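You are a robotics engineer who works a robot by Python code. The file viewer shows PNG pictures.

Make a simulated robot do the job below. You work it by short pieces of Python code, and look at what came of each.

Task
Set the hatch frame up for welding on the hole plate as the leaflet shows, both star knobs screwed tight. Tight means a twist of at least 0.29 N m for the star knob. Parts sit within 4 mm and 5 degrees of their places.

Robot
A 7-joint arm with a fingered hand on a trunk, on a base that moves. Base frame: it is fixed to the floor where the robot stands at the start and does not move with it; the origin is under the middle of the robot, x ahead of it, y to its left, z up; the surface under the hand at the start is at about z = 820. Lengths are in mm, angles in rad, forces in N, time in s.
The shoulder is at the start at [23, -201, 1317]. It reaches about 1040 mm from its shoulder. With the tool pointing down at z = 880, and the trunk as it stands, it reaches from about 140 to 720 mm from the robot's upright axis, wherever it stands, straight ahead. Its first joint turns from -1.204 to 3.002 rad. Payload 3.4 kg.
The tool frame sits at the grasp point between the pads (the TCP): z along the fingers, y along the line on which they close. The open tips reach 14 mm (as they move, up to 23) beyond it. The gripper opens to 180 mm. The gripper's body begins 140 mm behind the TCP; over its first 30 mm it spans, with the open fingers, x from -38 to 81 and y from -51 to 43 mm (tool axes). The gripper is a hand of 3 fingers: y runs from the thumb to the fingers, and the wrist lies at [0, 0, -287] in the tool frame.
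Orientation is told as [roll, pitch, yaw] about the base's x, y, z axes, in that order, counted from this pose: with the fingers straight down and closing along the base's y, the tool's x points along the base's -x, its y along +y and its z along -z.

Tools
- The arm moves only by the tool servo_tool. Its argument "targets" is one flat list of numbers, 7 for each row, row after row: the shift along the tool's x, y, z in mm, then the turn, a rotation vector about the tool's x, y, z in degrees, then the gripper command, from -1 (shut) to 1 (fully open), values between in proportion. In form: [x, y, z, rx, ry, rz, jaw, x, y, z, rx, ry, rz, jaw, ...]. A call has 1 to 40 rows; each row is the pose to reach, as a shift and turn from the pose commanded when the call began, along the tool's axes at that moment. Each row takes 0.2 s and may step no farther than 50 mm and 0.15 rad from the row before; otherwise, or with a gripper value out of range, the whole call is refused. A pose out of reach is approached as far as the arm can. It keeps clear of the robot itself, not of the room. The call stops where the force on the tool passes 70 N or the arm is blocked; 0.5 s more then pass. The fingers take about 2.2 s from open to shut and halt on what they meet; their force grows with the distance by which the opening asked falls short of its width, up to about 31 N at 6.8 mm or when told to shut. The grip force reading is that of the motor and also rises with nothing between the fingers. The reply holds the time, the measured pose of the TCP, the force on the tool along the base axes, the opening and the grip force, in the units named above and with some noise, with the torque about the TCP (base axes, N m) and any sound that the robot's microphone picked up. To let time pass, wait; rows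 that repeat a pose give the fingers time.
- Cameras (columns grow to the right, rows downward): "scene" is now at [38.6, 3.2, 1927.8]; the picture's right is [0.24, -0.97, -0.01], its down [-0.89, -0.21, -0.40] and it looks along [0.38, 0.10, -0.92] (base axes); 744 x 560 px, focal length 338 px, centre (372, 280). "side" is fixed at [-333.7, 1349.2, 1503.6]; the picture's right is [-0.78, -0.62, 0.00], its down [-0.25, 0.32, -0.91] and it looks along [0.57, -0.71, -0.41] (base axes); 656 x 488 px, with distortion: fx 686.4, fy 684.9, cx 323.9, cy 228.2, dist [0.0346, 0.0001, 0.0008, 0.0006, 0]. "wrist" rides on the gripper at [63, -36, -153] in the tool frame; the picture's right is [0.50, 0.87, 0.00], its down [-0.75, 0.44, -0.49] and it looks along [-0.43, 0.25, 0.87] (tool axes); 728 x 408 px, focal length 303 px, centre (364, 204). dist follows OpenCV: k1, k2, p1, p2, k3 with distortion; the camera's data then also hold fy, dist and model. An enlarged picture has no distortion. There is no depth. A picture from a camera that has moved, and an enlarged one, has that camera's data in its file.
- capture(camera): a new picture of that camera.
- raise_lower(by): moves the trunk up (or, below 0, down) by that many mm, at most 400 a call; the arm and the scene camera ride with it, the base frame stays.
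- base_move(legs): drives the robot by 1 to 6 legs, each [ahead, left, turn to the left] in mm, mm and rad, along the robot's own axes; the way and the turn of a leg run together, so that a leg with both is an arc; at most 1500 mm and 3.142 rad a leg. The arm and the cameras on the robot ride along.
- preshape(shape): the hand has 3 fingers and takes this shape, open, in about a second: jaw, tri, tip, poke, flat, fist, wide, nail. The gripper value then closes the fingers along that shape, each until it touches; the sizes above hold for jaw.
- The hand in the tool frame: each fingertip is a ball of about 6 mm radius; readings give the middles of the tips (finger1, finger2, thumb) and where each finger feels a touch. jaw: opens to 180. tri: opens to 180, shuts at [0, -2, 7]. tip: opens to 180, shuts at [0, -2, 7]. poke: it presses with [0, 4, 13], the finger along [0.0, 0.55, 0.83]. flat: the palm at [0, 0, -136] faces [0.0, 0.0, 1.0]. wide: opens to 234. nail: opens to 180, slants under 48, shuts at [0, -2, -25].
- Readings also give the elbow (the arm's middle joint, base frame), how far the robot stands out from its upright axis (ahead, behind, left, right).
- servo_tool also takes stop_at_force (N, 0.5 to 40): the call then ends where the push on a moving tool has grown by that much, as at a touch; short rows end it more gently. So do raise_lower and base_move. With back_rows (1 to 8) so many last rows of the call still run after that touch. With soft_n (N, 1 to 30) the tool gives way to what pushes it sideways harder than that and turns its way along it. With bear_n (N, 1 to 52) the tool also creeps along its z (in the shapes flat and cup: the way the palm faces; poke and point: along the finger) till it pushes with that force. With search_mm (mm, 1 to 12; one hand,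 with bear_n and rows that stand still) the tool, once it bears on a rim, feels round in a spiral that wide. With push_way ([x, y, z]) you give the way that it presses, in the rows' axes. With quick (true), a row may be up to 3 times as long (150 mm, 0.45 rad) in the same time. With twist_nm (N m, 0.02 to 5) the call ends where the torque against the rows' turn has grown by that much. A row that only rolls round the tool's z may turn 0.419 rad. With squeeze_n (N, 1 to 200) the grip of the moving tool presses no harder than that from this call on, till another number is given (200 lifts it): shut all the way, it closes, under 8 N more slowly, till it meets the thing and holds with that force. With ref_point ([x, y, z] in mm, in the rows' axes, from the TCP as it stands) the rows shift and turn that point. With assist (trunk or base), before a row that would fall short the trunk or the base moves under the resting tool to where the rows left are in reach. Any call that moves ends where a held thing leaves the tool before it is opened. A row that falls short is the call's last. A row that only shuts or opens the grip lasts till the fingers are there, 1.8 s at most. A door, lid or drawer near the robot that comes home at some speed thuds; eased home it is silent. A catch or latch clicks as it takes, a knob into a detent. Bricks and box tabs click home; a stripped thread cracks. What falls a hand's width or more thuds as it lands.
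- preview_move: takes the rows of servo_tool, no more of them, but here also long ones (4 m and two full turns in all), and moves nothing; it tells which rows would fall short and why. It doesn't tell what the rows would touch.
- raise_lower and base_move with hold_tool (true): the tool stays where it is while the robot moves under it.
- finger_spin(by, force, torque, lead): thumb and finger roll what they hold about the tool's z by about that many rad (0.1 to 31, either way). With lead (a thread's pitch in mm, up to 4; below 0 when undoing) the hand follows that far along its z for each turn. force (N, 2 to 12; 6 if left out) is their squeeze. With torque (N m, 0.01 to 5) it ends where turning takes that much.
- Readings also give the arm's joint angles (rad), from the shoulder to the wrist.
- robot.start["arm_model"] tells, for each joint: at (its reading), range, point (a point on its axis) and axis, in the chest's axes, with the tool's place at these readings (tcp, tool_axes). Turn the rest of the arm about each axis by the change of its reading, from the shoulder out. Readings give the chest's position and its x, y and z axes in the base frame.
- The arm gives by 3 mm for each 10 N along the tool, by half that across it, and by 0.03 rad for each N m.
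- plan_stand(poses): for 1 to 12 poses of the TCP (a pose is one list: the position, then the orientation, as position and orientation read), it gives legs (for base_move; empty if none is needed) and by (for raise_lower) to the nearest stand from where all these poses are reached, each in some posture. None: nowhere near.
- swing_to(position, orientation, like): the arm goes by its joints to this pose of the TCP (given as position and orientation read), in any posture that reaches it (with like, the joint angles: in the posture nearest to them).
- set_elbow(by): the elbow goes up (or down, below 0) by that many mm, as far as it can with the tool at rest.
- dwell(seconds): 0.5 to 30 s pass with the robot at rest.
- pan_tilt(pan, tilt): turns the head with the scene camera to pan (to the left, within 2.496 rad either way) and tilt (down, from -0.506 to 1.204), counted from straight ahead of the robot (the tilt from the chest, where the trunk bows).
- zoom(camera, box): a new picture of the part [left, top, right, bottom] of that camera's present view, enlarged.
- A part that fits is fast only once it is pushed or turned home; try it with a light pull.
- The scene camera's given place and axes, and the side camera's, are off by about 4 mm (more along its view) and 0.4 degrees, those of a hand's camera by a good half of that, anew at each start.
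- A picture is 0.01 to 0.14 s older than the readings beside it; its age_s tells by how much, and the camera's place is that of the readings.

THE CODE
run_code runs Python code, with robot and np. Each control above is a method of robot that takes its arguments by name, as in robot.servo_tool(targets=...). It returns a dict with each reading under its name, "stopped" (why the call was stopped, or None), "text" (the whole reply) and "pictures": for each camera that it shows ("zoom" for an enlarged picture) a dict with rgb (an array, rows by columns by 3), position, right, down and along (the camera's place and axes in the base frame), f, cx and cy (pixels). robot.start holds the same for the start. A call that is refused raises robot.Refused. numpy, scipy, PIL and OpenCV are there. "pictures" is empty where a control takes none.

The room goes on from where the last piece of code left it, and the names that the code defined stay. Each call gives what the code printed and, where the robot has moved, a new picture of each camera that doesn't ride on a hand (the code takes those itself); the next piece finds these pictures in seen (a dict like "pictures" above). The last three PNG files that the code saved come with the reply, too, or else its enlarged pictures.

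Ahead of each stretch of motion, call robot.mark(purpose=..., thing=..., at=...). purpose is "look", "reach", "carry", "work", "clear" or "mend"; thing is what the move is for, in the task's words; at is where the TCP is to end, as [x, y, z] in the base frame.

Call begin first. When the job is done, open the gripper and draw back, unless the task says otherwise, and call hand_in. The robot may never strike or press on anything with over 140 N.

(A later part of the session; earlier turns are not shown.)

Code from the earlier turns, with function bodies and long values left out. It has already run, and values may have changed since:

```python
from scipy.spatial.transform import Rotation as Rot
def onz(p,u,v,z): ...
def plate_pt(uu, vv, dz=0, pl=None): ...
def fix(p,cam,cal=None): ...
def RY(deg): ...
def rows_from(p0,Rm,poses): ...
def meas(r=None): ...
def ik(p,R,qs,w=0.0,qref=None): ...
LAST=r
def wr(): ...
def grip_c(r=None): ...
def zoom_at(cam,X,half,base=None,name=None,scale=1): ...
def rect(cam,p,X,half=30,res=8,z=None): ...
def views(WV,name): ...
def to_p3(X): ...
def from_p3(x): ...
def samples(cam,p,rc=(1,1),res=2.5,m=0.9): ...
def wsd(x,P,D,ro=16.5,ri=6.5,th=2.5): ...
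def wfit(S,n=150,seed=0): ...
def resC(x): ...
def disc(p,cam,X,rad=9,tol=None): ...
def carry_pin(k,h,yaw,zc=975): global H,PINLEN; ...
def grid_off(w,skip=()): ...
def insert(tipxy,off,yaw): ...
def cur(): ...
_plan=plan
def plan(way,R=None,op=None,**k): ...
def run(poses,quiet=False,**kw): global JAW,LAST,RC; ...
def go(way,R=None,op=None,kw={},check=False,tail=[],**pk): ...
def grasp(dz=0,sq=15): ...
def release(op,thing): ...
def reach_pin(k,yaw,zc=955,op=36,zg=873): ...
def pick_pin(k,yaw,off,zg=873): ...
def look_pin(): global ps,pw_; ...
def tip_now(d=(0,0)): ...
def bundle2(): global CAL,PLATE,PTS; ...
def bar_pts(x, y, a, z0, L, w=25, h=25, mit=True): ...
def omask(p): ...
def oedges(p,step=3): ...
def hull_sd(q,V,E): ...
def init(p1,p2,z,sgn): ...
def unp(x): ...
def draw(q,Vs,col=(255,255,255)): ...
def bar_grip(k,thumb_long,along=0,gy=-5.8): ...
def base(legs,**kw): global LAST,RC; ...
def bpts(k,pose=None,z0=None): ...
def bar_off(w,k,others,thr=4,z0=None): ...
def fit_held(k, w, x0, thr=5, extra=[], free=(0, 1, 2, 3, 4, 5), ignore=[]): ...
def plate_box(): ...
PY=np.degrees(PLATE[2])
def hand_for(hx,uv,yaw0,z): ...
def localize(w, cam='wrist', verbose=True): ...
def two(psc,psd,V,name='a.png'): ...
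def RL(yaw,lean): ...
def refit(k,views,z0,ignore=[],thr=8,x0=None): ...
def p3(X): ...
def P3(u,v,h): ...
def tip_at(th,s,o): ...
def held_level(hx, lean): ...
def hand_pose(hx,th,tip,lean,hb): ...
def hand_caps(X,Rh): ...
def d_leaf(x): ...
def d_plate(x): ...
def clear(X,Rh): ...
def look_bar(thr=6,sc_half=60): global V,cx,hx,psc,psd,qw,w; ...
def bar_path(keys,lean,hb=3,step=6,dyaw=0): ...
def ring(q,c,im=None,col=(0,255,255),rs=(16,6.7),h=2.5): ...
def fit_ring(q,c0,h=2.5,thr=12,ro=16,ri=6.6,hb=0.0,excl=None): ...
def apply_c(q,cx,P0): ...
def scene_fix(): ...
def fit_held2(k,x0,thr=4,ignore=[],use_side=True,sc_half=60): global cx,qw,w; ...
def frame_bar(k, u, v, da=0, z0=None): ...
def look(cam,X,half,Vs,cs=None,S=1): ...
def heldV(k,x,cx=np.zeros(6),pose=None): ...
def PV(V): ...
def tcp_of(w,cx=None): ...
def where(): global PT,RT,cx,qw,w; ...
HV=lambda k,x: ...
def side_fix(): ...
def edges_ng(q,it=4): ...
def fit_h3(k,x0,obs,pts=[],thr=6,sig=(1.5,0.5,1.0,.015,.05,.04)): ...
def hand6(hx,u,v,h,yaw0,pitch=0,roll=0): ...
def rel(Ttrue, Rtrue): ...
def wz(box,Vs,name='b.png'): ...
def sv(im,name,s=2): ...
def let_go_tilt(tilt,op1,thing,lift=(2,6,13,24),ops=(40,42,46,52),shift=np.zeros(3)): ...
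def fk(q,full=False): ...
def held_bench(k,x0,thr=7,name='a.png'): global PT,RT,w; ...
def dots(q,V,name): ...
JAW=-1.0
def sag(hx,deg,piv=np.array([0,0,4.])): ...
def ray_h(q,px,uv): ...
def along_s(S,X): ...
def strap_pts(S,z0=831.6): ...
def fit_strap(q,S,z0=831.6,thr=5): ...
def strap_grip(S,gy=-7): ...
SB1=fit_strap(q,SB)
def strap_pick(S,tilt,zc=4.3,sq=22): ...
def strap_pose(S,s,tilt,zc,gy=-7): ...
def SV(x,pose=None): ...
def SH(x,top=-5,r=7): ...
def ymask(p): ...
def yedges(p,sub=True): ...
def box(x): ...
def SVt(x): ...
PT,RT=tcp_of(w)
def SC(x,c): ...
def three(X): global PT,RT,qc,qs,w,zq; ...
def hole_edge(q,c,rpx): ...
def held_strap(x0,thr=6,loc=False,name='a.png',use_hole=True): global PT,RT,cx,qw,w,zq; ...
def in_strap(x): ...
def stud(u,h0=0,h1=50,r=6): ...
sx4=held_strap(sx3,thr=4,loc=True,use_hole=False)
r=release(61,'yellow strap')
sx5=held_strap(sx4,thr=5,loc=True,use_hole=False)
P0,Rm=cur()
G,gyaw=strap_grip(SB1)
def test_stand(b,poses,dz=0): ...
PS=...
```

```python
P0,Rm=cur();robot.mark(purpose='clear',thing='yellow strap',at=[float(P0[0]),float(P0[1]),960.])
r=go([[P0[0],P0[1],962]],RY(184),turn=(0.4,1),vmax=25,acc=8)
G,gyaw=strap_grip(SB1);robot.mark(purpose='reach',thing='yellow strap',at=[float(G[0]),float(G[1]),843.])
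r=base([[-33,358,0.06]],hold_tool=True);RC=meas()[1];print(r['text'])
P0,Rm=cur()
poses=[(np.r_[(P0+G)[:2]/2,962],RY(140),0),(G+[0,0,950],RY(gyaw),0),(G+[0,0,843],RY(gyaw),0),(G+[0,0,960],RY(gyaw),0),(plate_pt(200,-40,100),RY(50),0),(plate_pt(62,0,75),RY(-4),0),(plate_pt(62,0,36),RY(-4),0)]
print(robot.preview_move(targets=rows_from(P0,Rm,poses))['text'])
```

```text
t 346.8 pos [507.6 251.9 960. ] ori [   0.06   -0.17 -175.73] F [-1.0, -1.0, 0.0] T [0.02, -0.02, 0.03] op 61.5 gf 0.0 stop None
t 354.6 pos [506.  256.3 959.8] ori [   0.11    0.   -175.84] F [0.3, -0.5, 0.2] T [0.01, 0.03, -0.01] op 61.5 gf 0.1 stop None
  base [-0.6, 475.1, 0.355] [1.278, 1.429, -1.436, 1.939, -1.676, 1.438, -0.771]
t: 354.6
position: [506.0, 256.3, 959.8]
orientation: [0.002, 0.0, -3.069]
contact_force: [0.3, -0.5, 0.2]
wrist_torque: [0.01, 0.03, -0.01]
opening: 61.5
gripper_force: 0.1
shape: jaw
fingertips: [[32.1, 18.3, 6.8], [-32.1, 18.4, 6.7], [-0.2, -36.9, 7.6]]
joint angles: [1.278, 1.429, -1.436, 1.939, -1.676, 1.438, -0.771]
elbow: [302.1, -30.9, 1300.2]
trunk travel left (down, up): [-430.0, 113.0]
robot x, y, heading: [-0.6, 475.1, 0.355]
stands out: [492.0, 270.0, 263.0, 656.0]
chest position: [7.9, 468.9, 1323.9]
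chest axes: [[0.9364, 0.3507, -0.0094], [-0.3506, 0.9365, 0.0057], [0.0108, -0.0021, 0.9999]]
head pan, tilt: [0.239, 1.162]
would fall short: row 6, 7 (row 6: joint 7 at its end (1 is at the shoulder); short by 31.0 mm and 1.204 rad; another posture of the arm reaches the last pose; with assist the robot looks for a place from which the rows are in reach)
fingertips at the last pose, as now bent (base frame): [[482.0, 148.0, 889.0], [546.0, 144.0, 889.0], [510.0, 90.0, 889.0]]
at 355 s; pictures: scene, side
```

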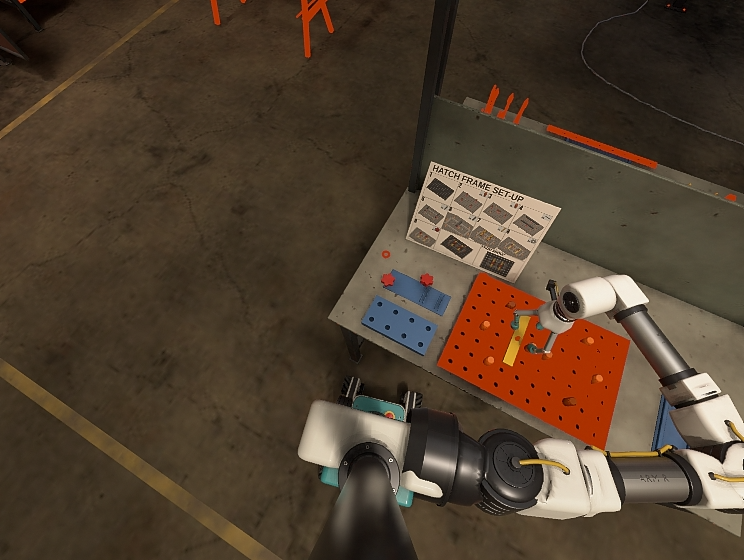

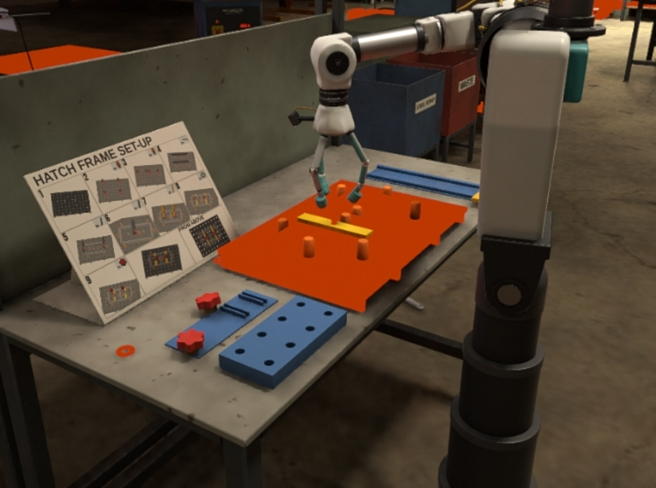

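```python
import inspect
print(cur())
print({k:(v if k not in('pictures','text') else '..') for k,v in LAST.items()})
print(SB1)
```

```text
(array([506. , 256.3, 959.8]), array([[ 0.997,  0.073,  0.   ],
       [ 0.073, -0.997, -0.002],
       [ 0.   ,  0.002, -1.   ]]))
{'stopped': None, 'text': '..', 't': 354.6, 'position': [506.0, 256.3, 959.8], 'orientation': [0.002, 0.0, -3.069], 'contact_force': [0.3, -0.5, 0.2], 'wrist_torque': [0.01, 0.03, -0.01], 'opening': 61.5, 'gripper_force': 0.1, 'shape': 'jaw', 'fingertips': [[32.1, 18.3, 6.8], [-32.1, 18.4, 6.7], [-0.2, -36.9, 7.6]], 'joint angles': [1.278, 1.429, -1.436, 1.939, -1.676, 1.438, -0.771], 'elbow': [302.1, -30.9, 1300.2], 'trunk travel left (down, up)': [-430.0, 113.0], 'robot x, y, heading': [-0.6, 475.1, 0.355], 'stands out': [492.0, 270.0, 263.0, 656.0], 'chest position': [7.9, 468.9, 1323.9], 'chest axes': [[0.9364, 0.3507, -0.0094], [-0.3506, 0.9365, 0.0057], [0.0108, -0.0021, 0.9999]], 'head pan, tilt': [0.239, 1.162], 'pictures': '..'}
[ 390.322 -274.144   -1.467]
at 355 s; pictures: none, as the robot has not moved
```

```python
import dis
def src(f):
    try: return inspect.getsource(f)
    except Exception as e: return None
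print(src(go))
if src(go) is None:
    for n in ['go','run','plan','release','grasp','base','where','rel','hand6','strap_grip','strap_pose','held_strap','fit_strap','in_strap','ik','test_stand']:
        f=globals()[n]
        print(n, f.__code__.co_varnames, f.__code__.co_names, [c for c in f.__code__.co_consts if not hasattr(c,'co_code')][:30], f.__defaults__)
print(strap_grip(SB1))
print(hand6(0,75,0,57.5,PY))
```

```text
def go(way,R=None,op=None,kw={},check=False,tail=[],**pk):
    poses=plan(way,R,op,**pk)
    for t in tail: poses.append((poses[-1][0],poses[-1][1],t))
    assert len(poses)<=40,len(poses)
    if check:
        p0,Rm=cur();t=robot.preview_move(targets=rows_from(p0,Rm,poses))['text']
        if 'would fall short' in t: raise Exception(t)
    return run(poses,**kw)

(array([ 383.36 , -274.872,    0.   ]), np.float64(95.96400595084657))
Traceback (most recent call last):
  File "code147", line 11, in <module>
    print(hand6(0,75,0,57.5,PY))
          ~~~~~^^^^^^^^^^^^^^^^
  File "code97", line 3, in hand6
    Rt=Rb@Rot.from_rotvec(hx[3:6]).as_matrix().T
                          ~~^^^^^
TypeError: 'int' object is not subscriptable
at 355 s; pictures: none, as the robot has not moved
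```

```python
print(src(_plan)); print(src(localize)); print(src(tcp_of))
print('sx',sx if 'sx' in globals() else None)
G,yw=strap_grip(SB1);print(G,yw)
b=LAST['robot x, y, heading']
for bb in [(-0.6,475.1,0.355),(-0.6,475.1,0.2),(0,400,0.2),(0,300,0.2),(0,250,0.1)]:
    print(bb);test_stand(bb,[('B',[G[0],G[1],843],96),('Bup',[G[0],G[1],930],96),('stud',plate_pt(75,0,30),6),('studup',plate_pt(75,0,100),6)])
p=robot.capture(camera='scene')['pictures']['scene'];sv(p['rgb'],'a.png')
p=robot.capture(camera='side')['pictures']['side'];sv(p['rgb'],'b.png')
```

```text
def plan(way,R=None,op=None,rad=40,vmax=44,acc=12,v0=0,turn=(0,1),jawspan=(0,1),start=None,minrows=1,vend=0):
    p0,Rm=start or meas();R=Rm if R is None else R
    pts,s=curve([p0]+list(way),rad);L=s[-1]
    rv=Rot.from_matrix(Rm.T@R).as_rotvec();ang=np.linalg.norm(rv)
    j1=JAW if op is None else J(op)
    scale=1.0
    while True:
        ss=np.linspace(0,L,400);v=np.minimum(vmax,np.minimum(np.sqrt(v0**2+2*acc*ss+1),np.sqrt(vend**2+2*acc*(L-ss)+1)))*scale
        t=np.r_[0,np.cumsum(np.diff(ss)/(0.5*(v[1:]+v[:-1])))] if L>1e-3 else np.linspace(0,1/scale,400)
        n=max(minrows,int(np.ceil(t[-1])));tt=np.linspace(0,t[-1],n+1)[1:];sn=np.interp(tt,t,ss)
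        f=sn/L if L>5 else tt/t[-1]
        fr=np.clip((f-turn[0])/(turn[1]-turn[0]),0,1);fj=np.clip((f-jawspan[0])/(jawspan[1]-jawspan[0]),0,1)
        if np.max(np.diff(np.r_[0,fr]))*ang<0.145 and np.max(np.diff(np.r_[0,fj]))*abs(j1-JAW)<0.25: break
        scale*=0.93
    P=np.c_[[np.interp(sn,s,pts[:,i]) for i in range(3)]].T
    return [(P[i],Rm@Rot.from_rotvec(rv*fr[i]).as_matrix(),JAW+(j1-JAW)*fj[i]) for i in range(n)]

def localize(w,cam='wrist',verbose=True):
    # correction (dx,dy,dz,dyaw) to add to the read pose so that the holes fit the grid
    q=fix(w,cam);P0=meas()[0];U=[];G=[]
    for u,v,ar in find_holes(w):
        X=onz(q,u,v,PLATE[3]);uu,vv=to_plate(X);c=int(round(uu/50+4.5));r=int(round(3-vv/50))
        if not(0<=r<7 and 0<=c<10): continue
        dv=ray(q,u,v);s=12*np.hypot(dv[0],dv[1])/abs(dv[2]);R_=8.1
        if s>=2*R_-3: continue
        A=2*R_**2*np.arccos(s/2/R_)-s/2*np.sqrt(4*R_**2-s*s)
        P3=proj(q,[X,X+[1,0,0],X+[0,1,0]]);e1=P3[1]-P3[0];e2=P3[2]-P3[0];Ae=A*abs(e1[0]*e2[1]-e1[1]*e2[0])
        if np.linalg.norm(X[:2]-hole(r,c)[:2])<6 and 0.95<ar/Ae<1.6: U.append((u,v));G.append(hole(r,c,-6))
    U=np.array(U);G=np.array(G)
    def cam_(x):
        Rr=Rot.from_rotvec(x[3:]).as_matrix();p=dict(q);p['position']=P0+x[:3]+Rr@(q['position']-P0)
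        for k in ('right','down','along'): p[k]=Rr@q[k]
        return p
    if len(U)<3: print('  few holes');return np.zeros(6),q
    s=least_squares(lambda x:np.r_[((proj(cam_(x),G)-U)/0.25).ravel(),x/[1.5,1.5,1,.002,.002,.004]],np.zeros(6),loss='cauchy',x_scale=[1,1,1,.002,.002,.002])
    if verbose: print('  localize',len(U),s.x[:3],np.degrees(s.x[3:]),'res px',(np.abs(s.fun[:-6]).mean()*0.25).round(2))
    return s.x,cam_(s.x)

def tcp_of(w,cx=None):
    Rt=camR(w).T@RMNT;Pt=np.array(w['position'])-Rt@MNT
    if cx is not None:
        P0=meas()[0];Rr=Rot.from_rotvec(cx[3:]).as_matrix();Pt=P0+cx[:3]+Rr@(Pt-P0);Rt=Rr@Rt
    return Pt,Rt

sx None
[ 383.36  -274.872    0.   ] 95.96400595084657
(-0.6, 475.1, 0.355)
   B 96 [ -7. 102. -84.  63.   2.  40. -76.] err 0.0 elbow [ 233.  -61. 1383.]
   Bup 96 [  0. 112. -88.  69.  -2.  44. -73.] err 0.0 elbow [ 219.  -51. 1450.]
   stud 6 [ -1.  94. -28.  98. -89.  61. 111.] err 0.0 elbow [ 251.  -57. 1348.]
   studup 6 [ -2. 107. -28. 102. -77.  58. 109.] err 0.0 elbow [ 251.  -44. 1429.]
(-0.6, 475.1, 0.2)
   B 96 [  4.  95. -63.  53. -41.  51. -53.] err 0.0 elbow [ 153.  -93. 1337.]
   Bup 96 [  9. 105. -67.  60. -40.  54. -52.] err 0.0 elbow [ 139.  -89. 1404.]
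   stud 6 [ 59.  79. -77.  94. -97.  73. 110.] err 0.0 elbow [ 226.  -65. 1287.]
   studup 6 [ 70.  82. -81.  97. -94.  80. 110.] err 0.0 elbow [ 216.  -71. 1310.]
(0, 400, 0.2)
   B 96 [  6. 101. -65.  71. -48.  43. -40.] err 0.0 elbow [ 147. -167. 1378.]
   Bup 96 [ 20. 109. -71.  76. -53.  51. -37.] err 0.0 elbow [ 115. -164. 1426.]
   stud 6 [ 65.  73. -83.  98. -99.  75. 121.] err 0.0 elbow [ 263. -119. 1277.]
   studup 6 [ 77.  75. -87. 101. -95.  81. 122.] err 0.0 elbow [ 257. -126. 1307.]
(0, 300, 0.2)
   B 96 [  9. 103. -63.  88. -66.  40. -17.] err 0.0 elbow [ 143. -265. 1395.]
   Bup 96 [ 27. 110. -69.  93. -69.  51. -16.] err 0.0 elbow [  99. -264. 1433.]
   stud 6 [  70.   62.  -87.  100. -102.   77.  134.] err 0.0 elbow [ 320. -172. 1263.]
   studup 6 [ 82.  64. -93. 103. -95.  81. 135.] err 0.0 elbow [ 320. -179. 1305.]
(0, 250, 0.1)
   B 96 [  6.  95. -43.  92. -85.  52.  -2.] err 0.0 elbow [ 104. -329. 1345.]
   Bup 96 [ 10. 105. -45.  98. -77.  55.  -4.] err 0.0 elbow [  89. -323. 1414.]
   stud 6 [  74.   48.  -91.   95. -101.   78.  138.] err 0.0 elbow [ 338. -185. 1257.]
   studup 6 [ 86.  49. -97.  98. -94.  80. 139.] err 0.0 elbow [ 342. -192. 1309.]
at 355 s; pictures: a.png, b.png
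```

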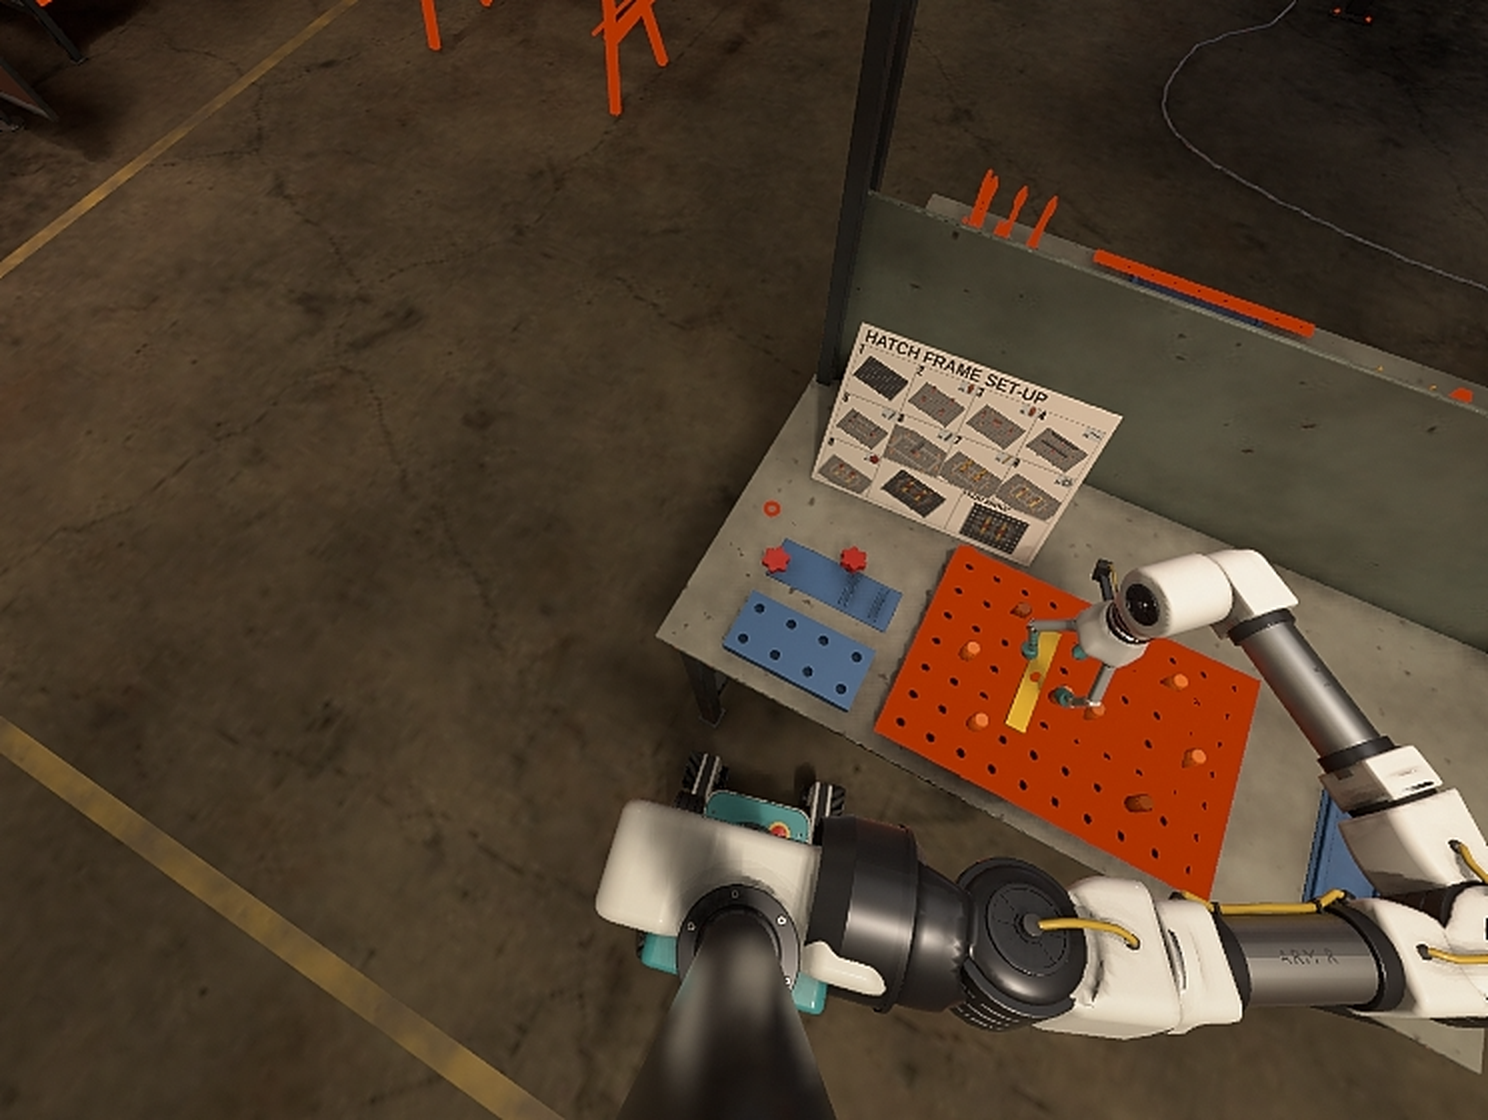

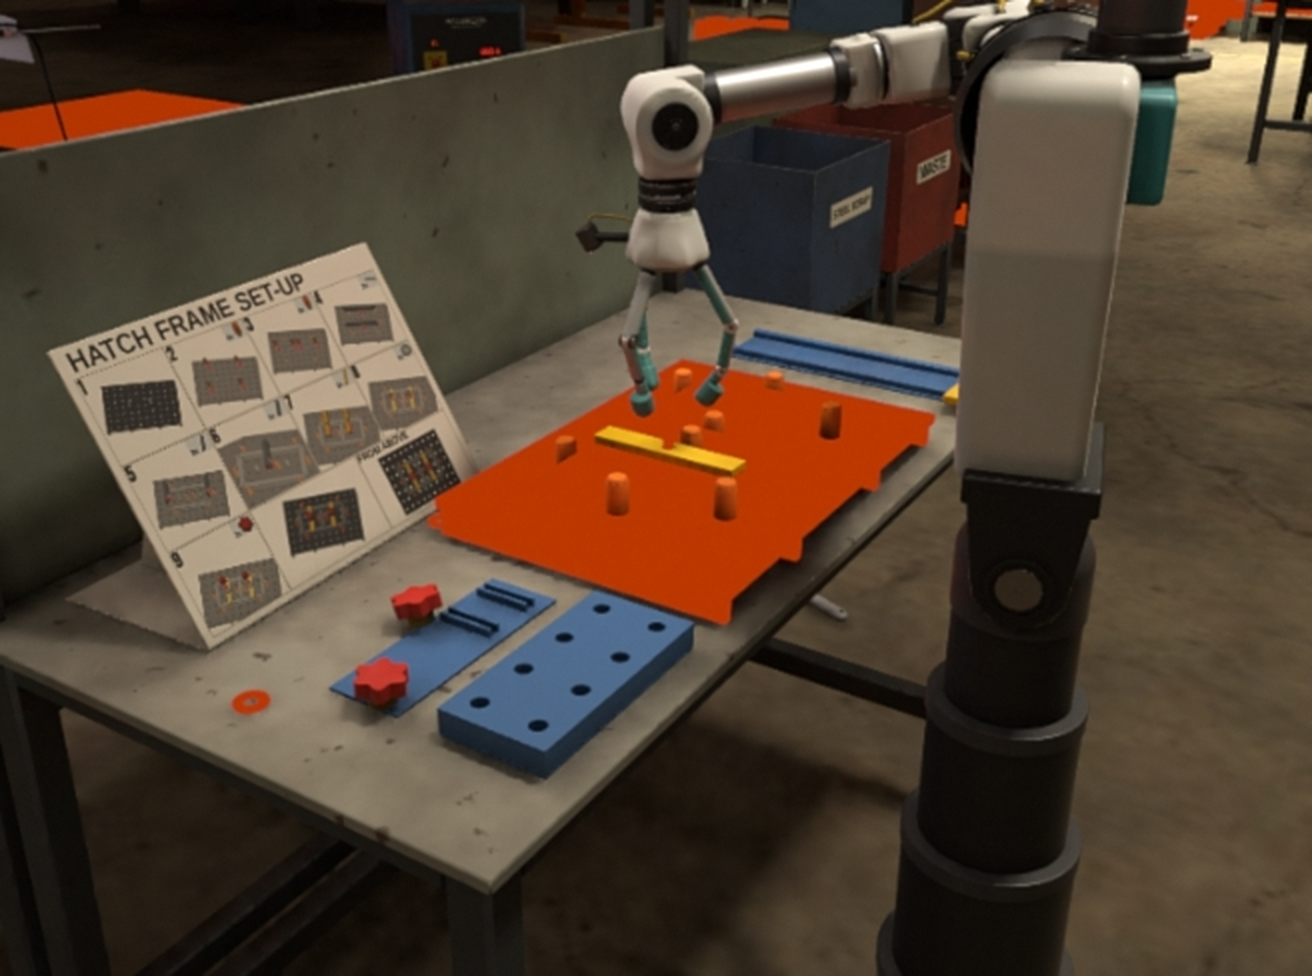

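```python
def seq(pts):
    # pts: list of (p,yaw,n)
    p0,Rm=cur();y0=np.degrees(np.arctan2(-Rm[0,1],Rm[1,1]))%360;out=[]
    for p,y,n in pts:
        p=np.array(p,float)
        for i in range(1,n+1): out.append((p0+(p-p0)*i/n,RY(y0+(y-y0)*i/n),JAW))
        p0,y0=p,y
    return out
def pv(poses):
    p0,Rm=cur();r=robot.preview_move(targets=rows_from(p0,Rm,poses));print(r['text'][:900]);return r
S2=plate_pt(75,0,80)
r=pv(seq([([G[0],G[1],940],96,14),([G[0],G[1],843],96,3),([G[0],G[1],940],96,3),(S2,6,16),(plate_pt(75,0,30),6,3)]))
print(r.keys())
```

```text
every row is in reach
fingertips at the last pose, as now bent (base frame): [[481.0, 130.0, 883.0], [544.0, 136.0, 883.0], [518.0, 77.0, 883.0]]
dict_keys(['stopped', 'text', 'every row is in reach', 'fingertips at the last pose, as now bent (base frame)', 'pictures'])
at 355 s; pictures: scene, side
```

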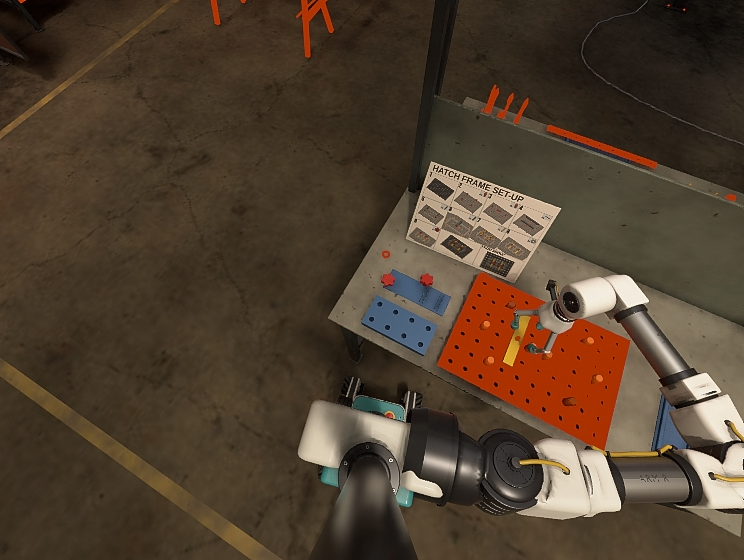

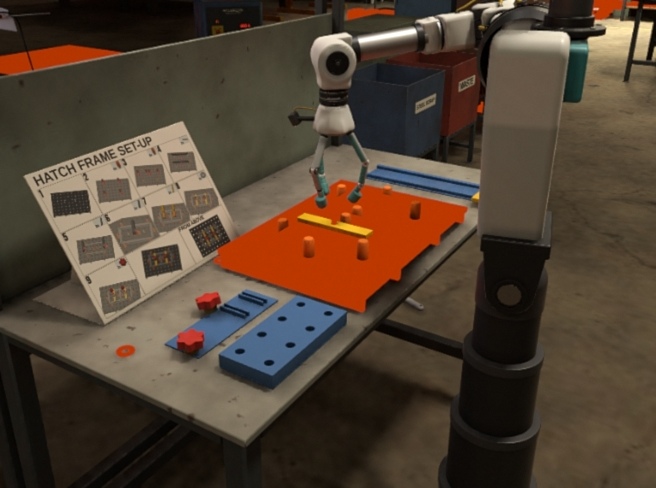

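```python
robot.mark(purpose='reach',thing='second yellow strap',at=[float(G[0]),float(G[1]),843.0])
r=go([[G[0]+8,G[1]+45,955],[G[0],G[1],915],[G[0],G[1],878]],RY(yw),54,check=True,turn=(0,0.88),rad=50)
print(LAST['joint angles'],LAST['elbow'])
w=wr();PT,RT=tcp_of(w);print(PT,np.degrees(np.arctan2(-RT[0,1],RT[1,1])))
q=fix(w,'wrist');dots(q,[strap_pts(SB1)],'a.png')
```

```text
t 358.5 pos [ 384.9 -277.3  879.3] ori [-0.06 -0.17 96.26] F [-0.2, -0.1, 0.1] T [-0.01, 0.02, 0.02] op 55.3 gf 0.0 stop None
[1.384, 1.941, -2.054, 1.011, -1.117, 1.061, -0.819] [117.5, -89.5, 1333.7]
[ 385.495 -277.357  878.986] 96.26962818209813
at 358 s; pictures: scene, side, a.png
```

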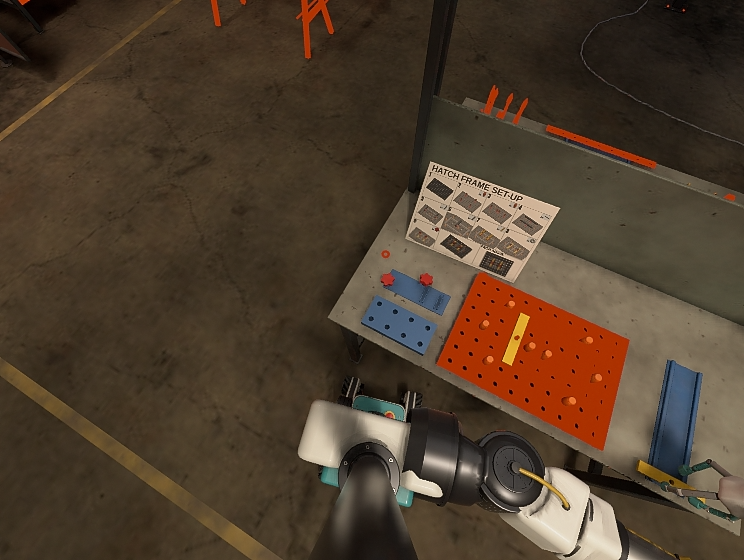

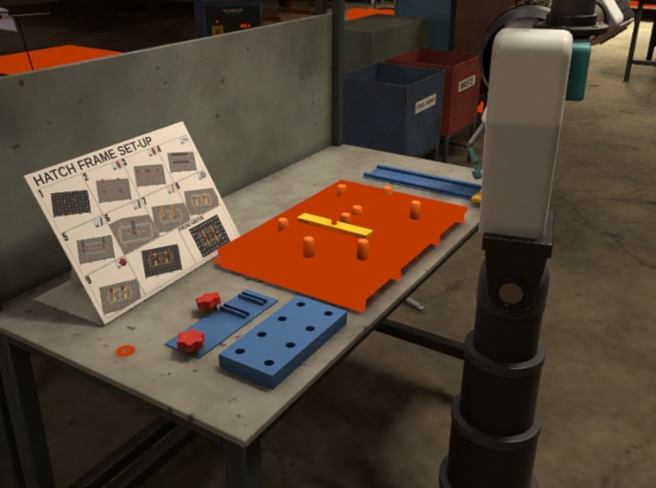

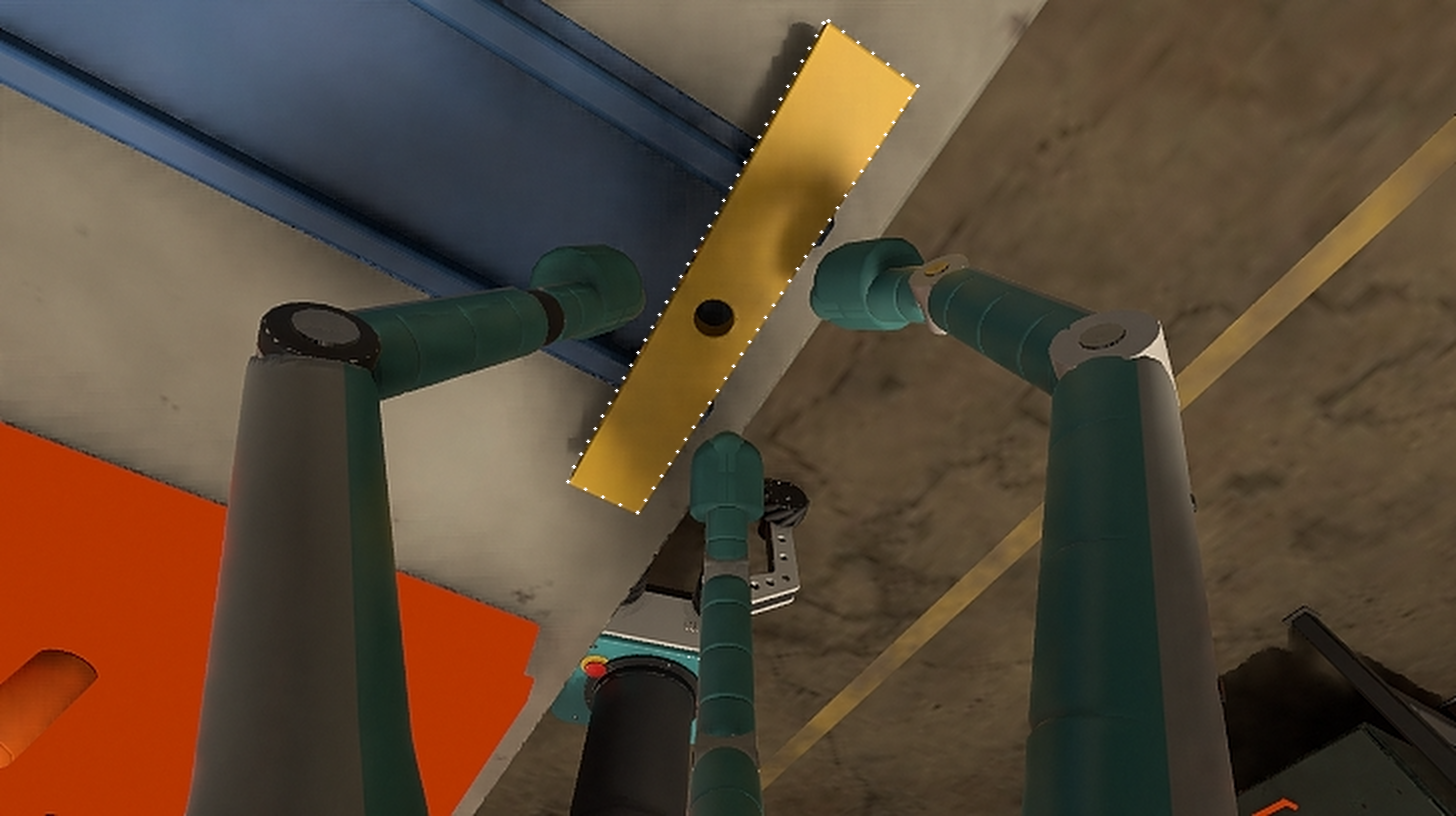

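```python
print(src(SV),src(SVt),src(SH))
SB2=fit_strap(q,SB1)
Rs=RY(np.degrees(SB2[2])+180)
x0=np.r_[RT.T@(np.r_[SB2[:2],836.6]-PT),Rot.from_matrix(RT.T@Rs).as_rotvec()]
print(x0)
xs=held_strap(x0)
print(PT+RT@xs[:3])
for px in [(828/2,228/2),(713/2,408/2)]:
    X=onz(q,px[0],px[1],831.6);print(X,along_s(SB2,X))
```

```text
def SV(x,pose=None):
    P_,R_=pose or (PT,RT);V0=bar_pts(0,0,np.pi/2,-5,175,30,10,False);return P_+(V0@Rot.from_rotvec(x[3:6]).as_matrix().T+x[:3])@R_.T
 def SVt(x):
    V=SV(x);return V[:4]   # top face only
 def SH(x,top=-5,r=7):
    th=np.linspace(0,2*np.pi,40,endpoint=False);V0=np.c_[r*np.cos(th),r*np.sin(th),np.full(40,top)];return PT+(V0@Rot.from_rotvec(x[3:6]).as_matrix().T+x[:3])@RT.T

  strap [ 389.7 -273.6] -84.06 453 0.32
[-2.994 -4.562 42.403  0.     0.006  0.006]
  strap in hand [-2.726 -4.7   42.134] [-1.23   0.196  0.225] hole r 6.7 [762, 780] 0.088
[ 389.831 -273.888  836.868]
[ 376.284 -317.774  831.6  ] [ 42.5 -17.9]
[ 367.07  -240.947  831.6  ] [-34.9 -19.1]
at 358 s; pictures: a.png
```

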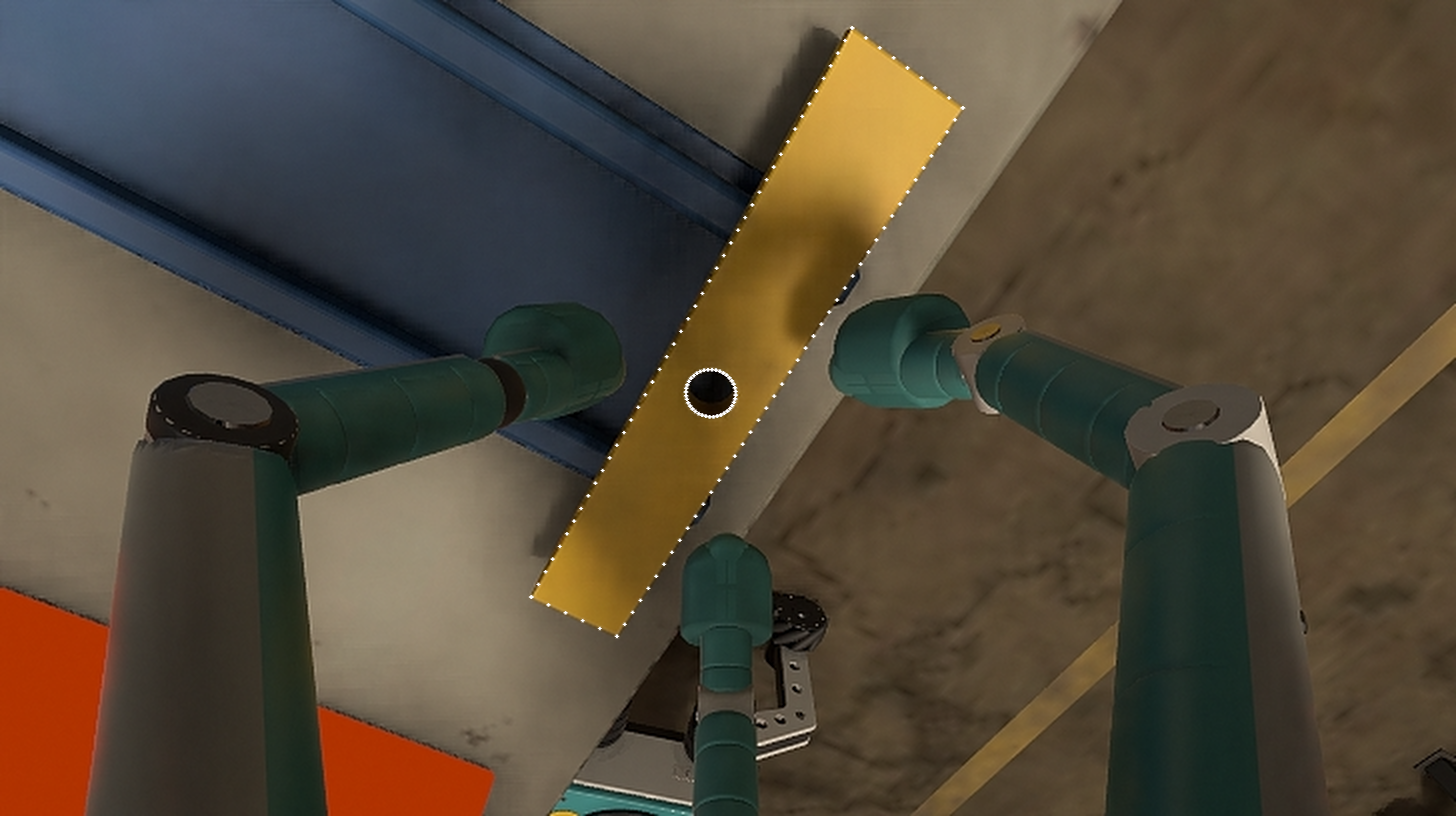

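```python
C=PT+RT@xs[:3];C[2]=836.7
Rt=RY(np.degrees(SB2[2])+180);T=C-Rt@np.array([-2.5,-8,5.8])
Tr,Rr=rel(T,Rt);print(T,Tr)
r=go([Tr+[0,0,14],Tr],Rr,None,kw=dict(stop_at_force=3),rad=8,turn=(0,0.5),vmax=8,acc=3)
xs=held_strap(np.r_[-2.5,-8,5.8,0,0,0]);in_strap(xs);print(LAST.get('touch'),PT)
```

```text
[ 382.132 -277.203  842.5  ] [ 381.537 -277.145  842.814]
t 361.3 pos [ 380.4 -276.5  843.3] ori [-0.23  0.34 95.91] F [0.4, 0.7, 0.3] T [-0.02, -0.02, 0.0] op 55.3 gf 0.0 stop None
  strap in hand [-1.302 -7.493  5.651] [-1.345 -0.224 -0.161] hole r 6.67 [805, 777] 0.1
  tips in strap [array([31. , 24.5,  1.8]), array([-27.9,  24.7,   2.3]), array([  1.2, -25.8,   0.6])]
None [ 380.689 -274.974  842.933]
at 361 s; pictures: scene, side, a.png
```

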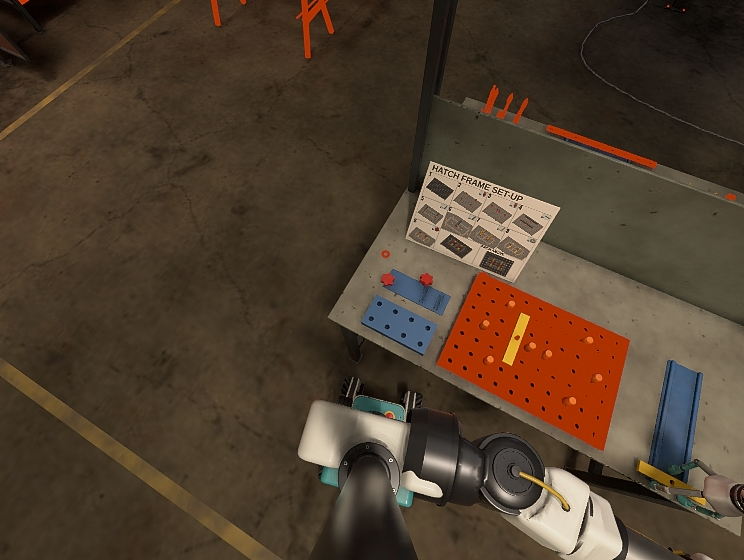

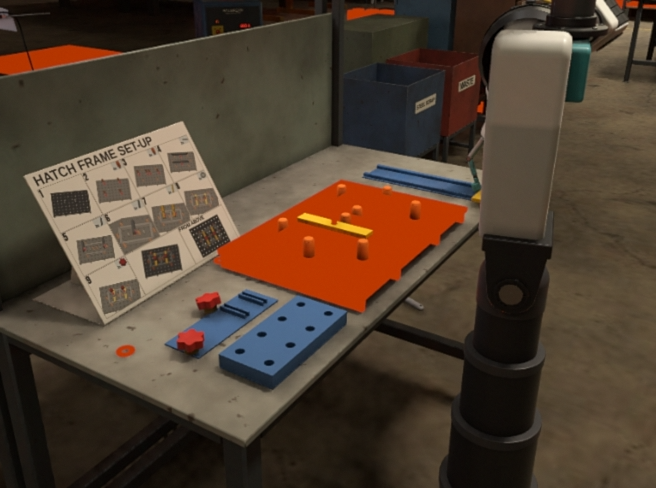

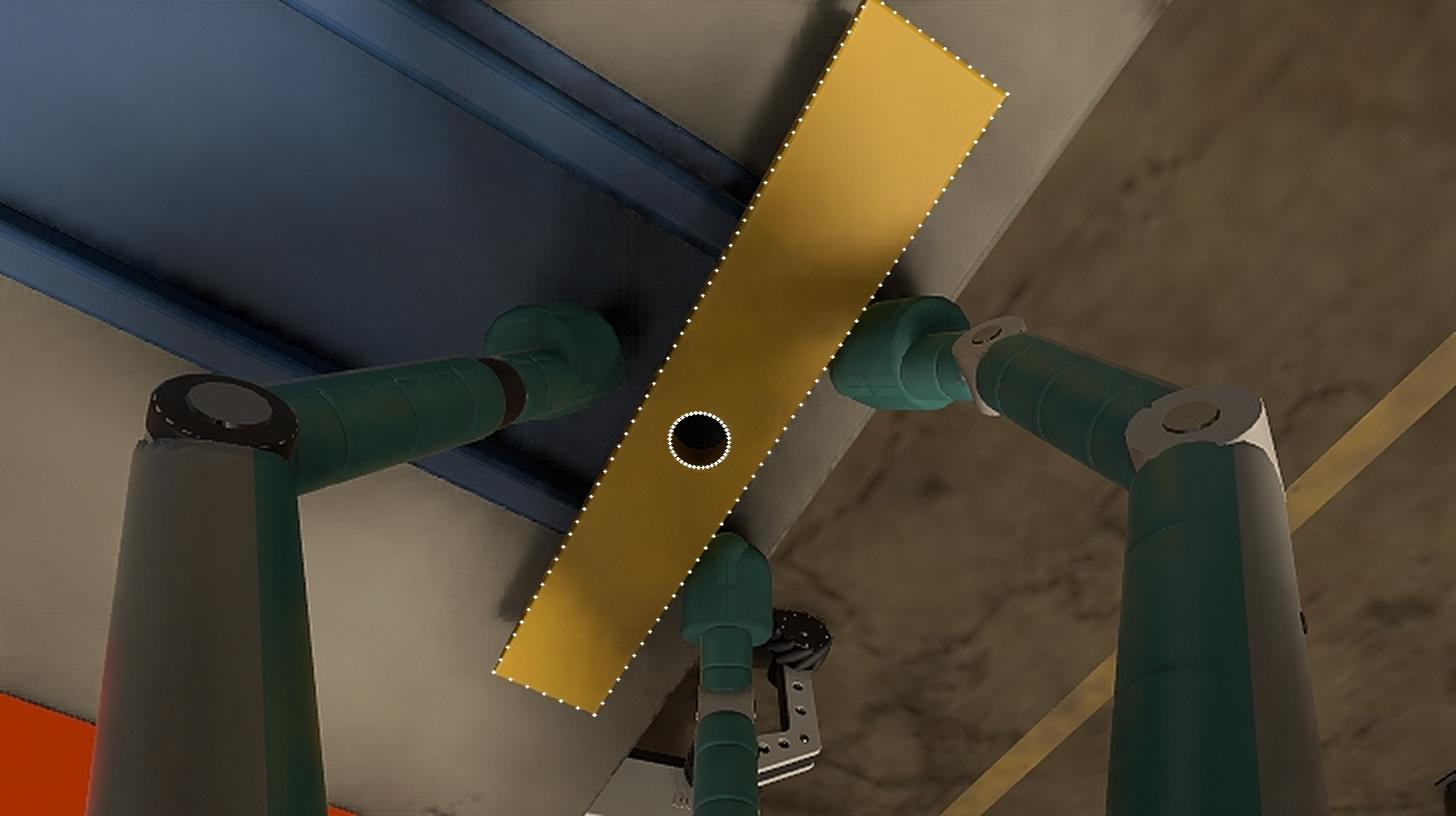

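```python
P0,Rm=cur()
r=run([(P0,Rm,-1.0)]*8,squeeze_n=24)
print(r.get('touch'),r['fingertips'])
xs=held_strap(xs);in_strap(xs)
```

```text
t 364.2 pos [ 380.  -276.7  842.9] ori [-0.23  0.34 95.91] F [-1.2, -0.3, 0.2] T [-0.02, -0.05, 0.0] op 32.6 gf 23.9 stop None
[[5.6, 4.6, 3.4], [-2.0, 5.1, 4.6], [0.1, -25.2, 6.5]] [[6.7, 7.8, 2.8], [-1.7, 7.9, 4.6], [0.4, -27.3, 6.7]]
  strap in hand [  0.064 -10.708   4.894] [-1.881 -0.199 -2.796] hole r 6.69 [816, 574] 0.076
  tips in strap [array([ 5.7, 18.9, -1.5]), array([-2.7, 18.5,  0.3]), array([  1.2, -16.6,   1.3])]
at 364 s; pictures: scene, side, a.png
```

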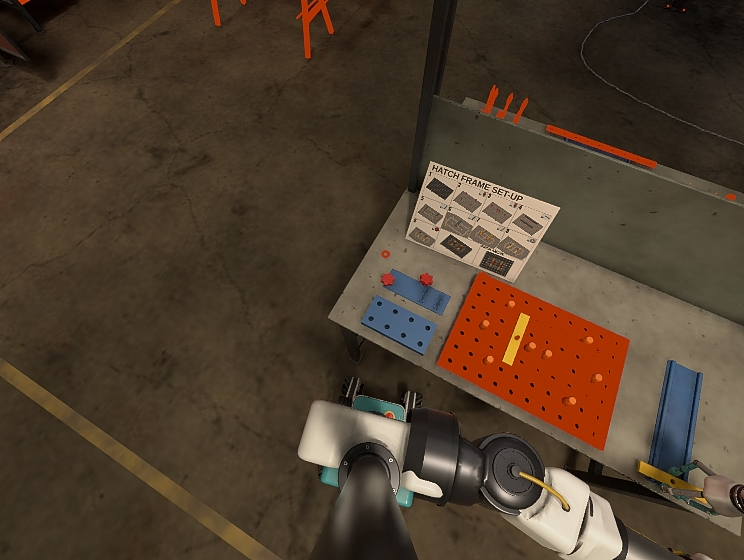

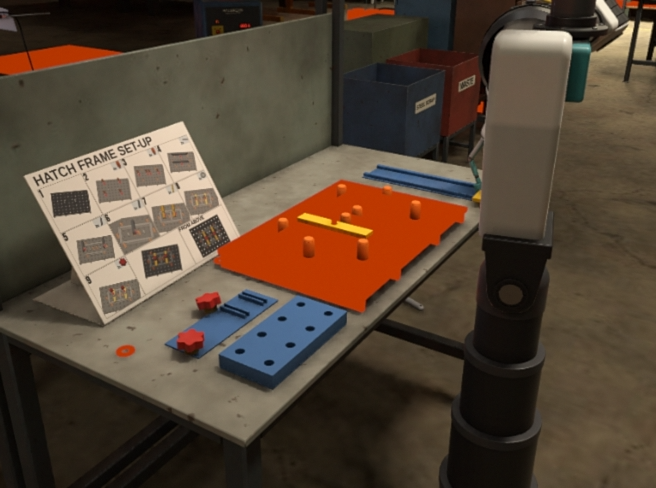

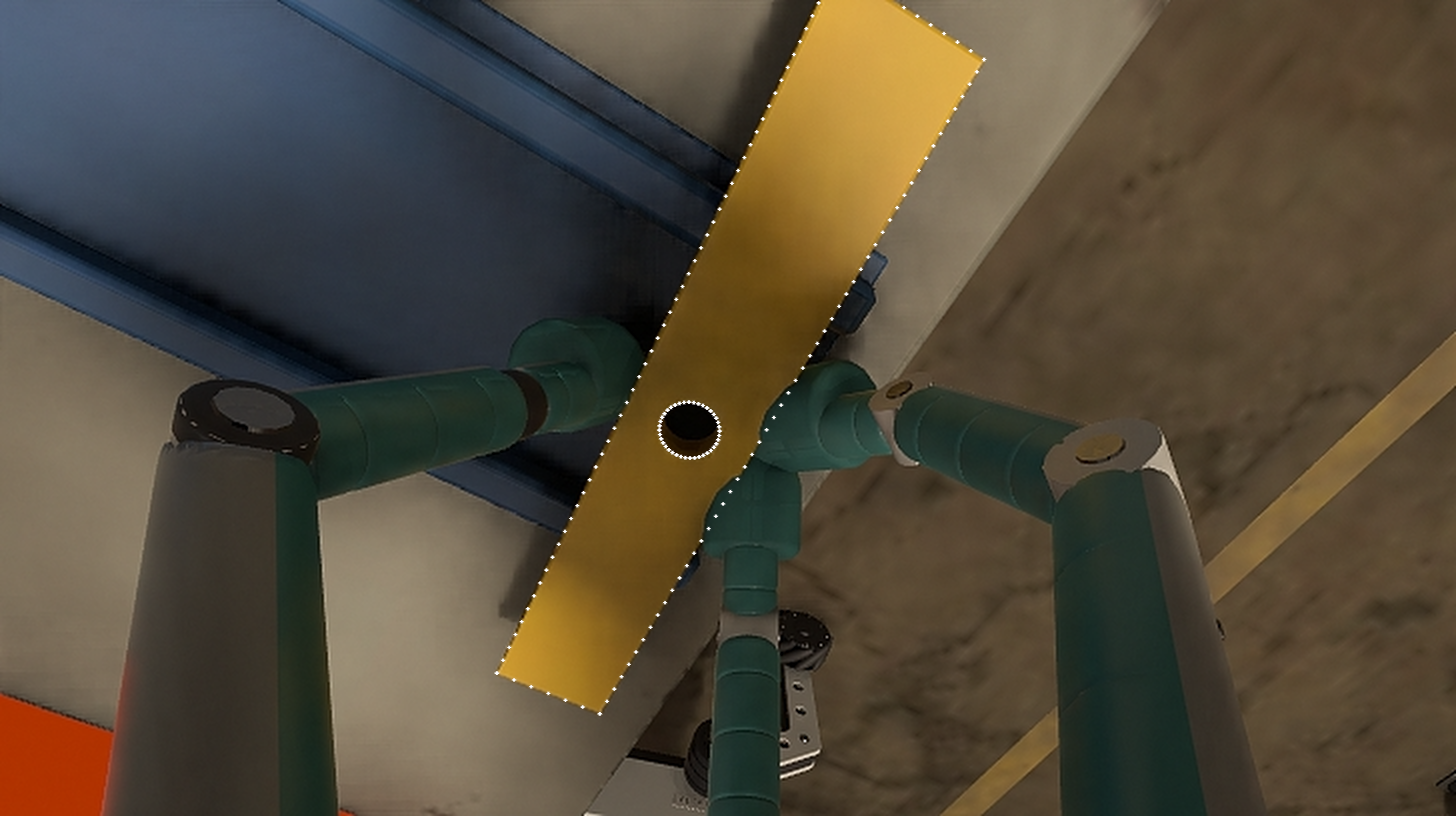

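```python
Tt,Rt=hand6(xs,75,0,70,PY);print(Tt,np.degrees(np.arctan2(-Rt[0,1],Rt[1,1])))
robot.mark(purpose='carry',thing='second yellow strap',at=[float(v) for v in hand6(xs,75,0,30,PY)[0]])
P0,Rm=cur()
r=go([P0+[0,0,50]],None,None,vmax=20,acc=5)
print(r.get('touch'),r['fingertips'])
xs=held_strap(xs);in_strap(xs)
```

```text
[513.052 125.851 934.486] 3.2682563550911894
t 365.9 pos [ 382.  -275.5  892.3] ori [-0.11  0.23 95.91] F [0.1, -0.2, -4.0] T [0.0, 0.05, -0.03] op 33.9 gf 23.6 stop None
[[7.2, 2.8, 4.4], [-2.3, 3.1, 3.8], [-0.2, -27.2, 7.1]] [[8.6, 5.7, 2.8], [-2.1, 6.3, 4.4], [-0.4, -30.7, 7.3]]
  strap in hand [  0.191 -12.903   5.325] [-1.785 -0.497 -3.242] hole r 6.71 [821, 570] 0.074
  tips in strap [array([ 7.3, 19.1, -2. ]), array([-3.4, 19.1, -0.3]), array([  0.4, -17.9,   1.4])]
at 366 s; pictures: scene, side, a.png
```

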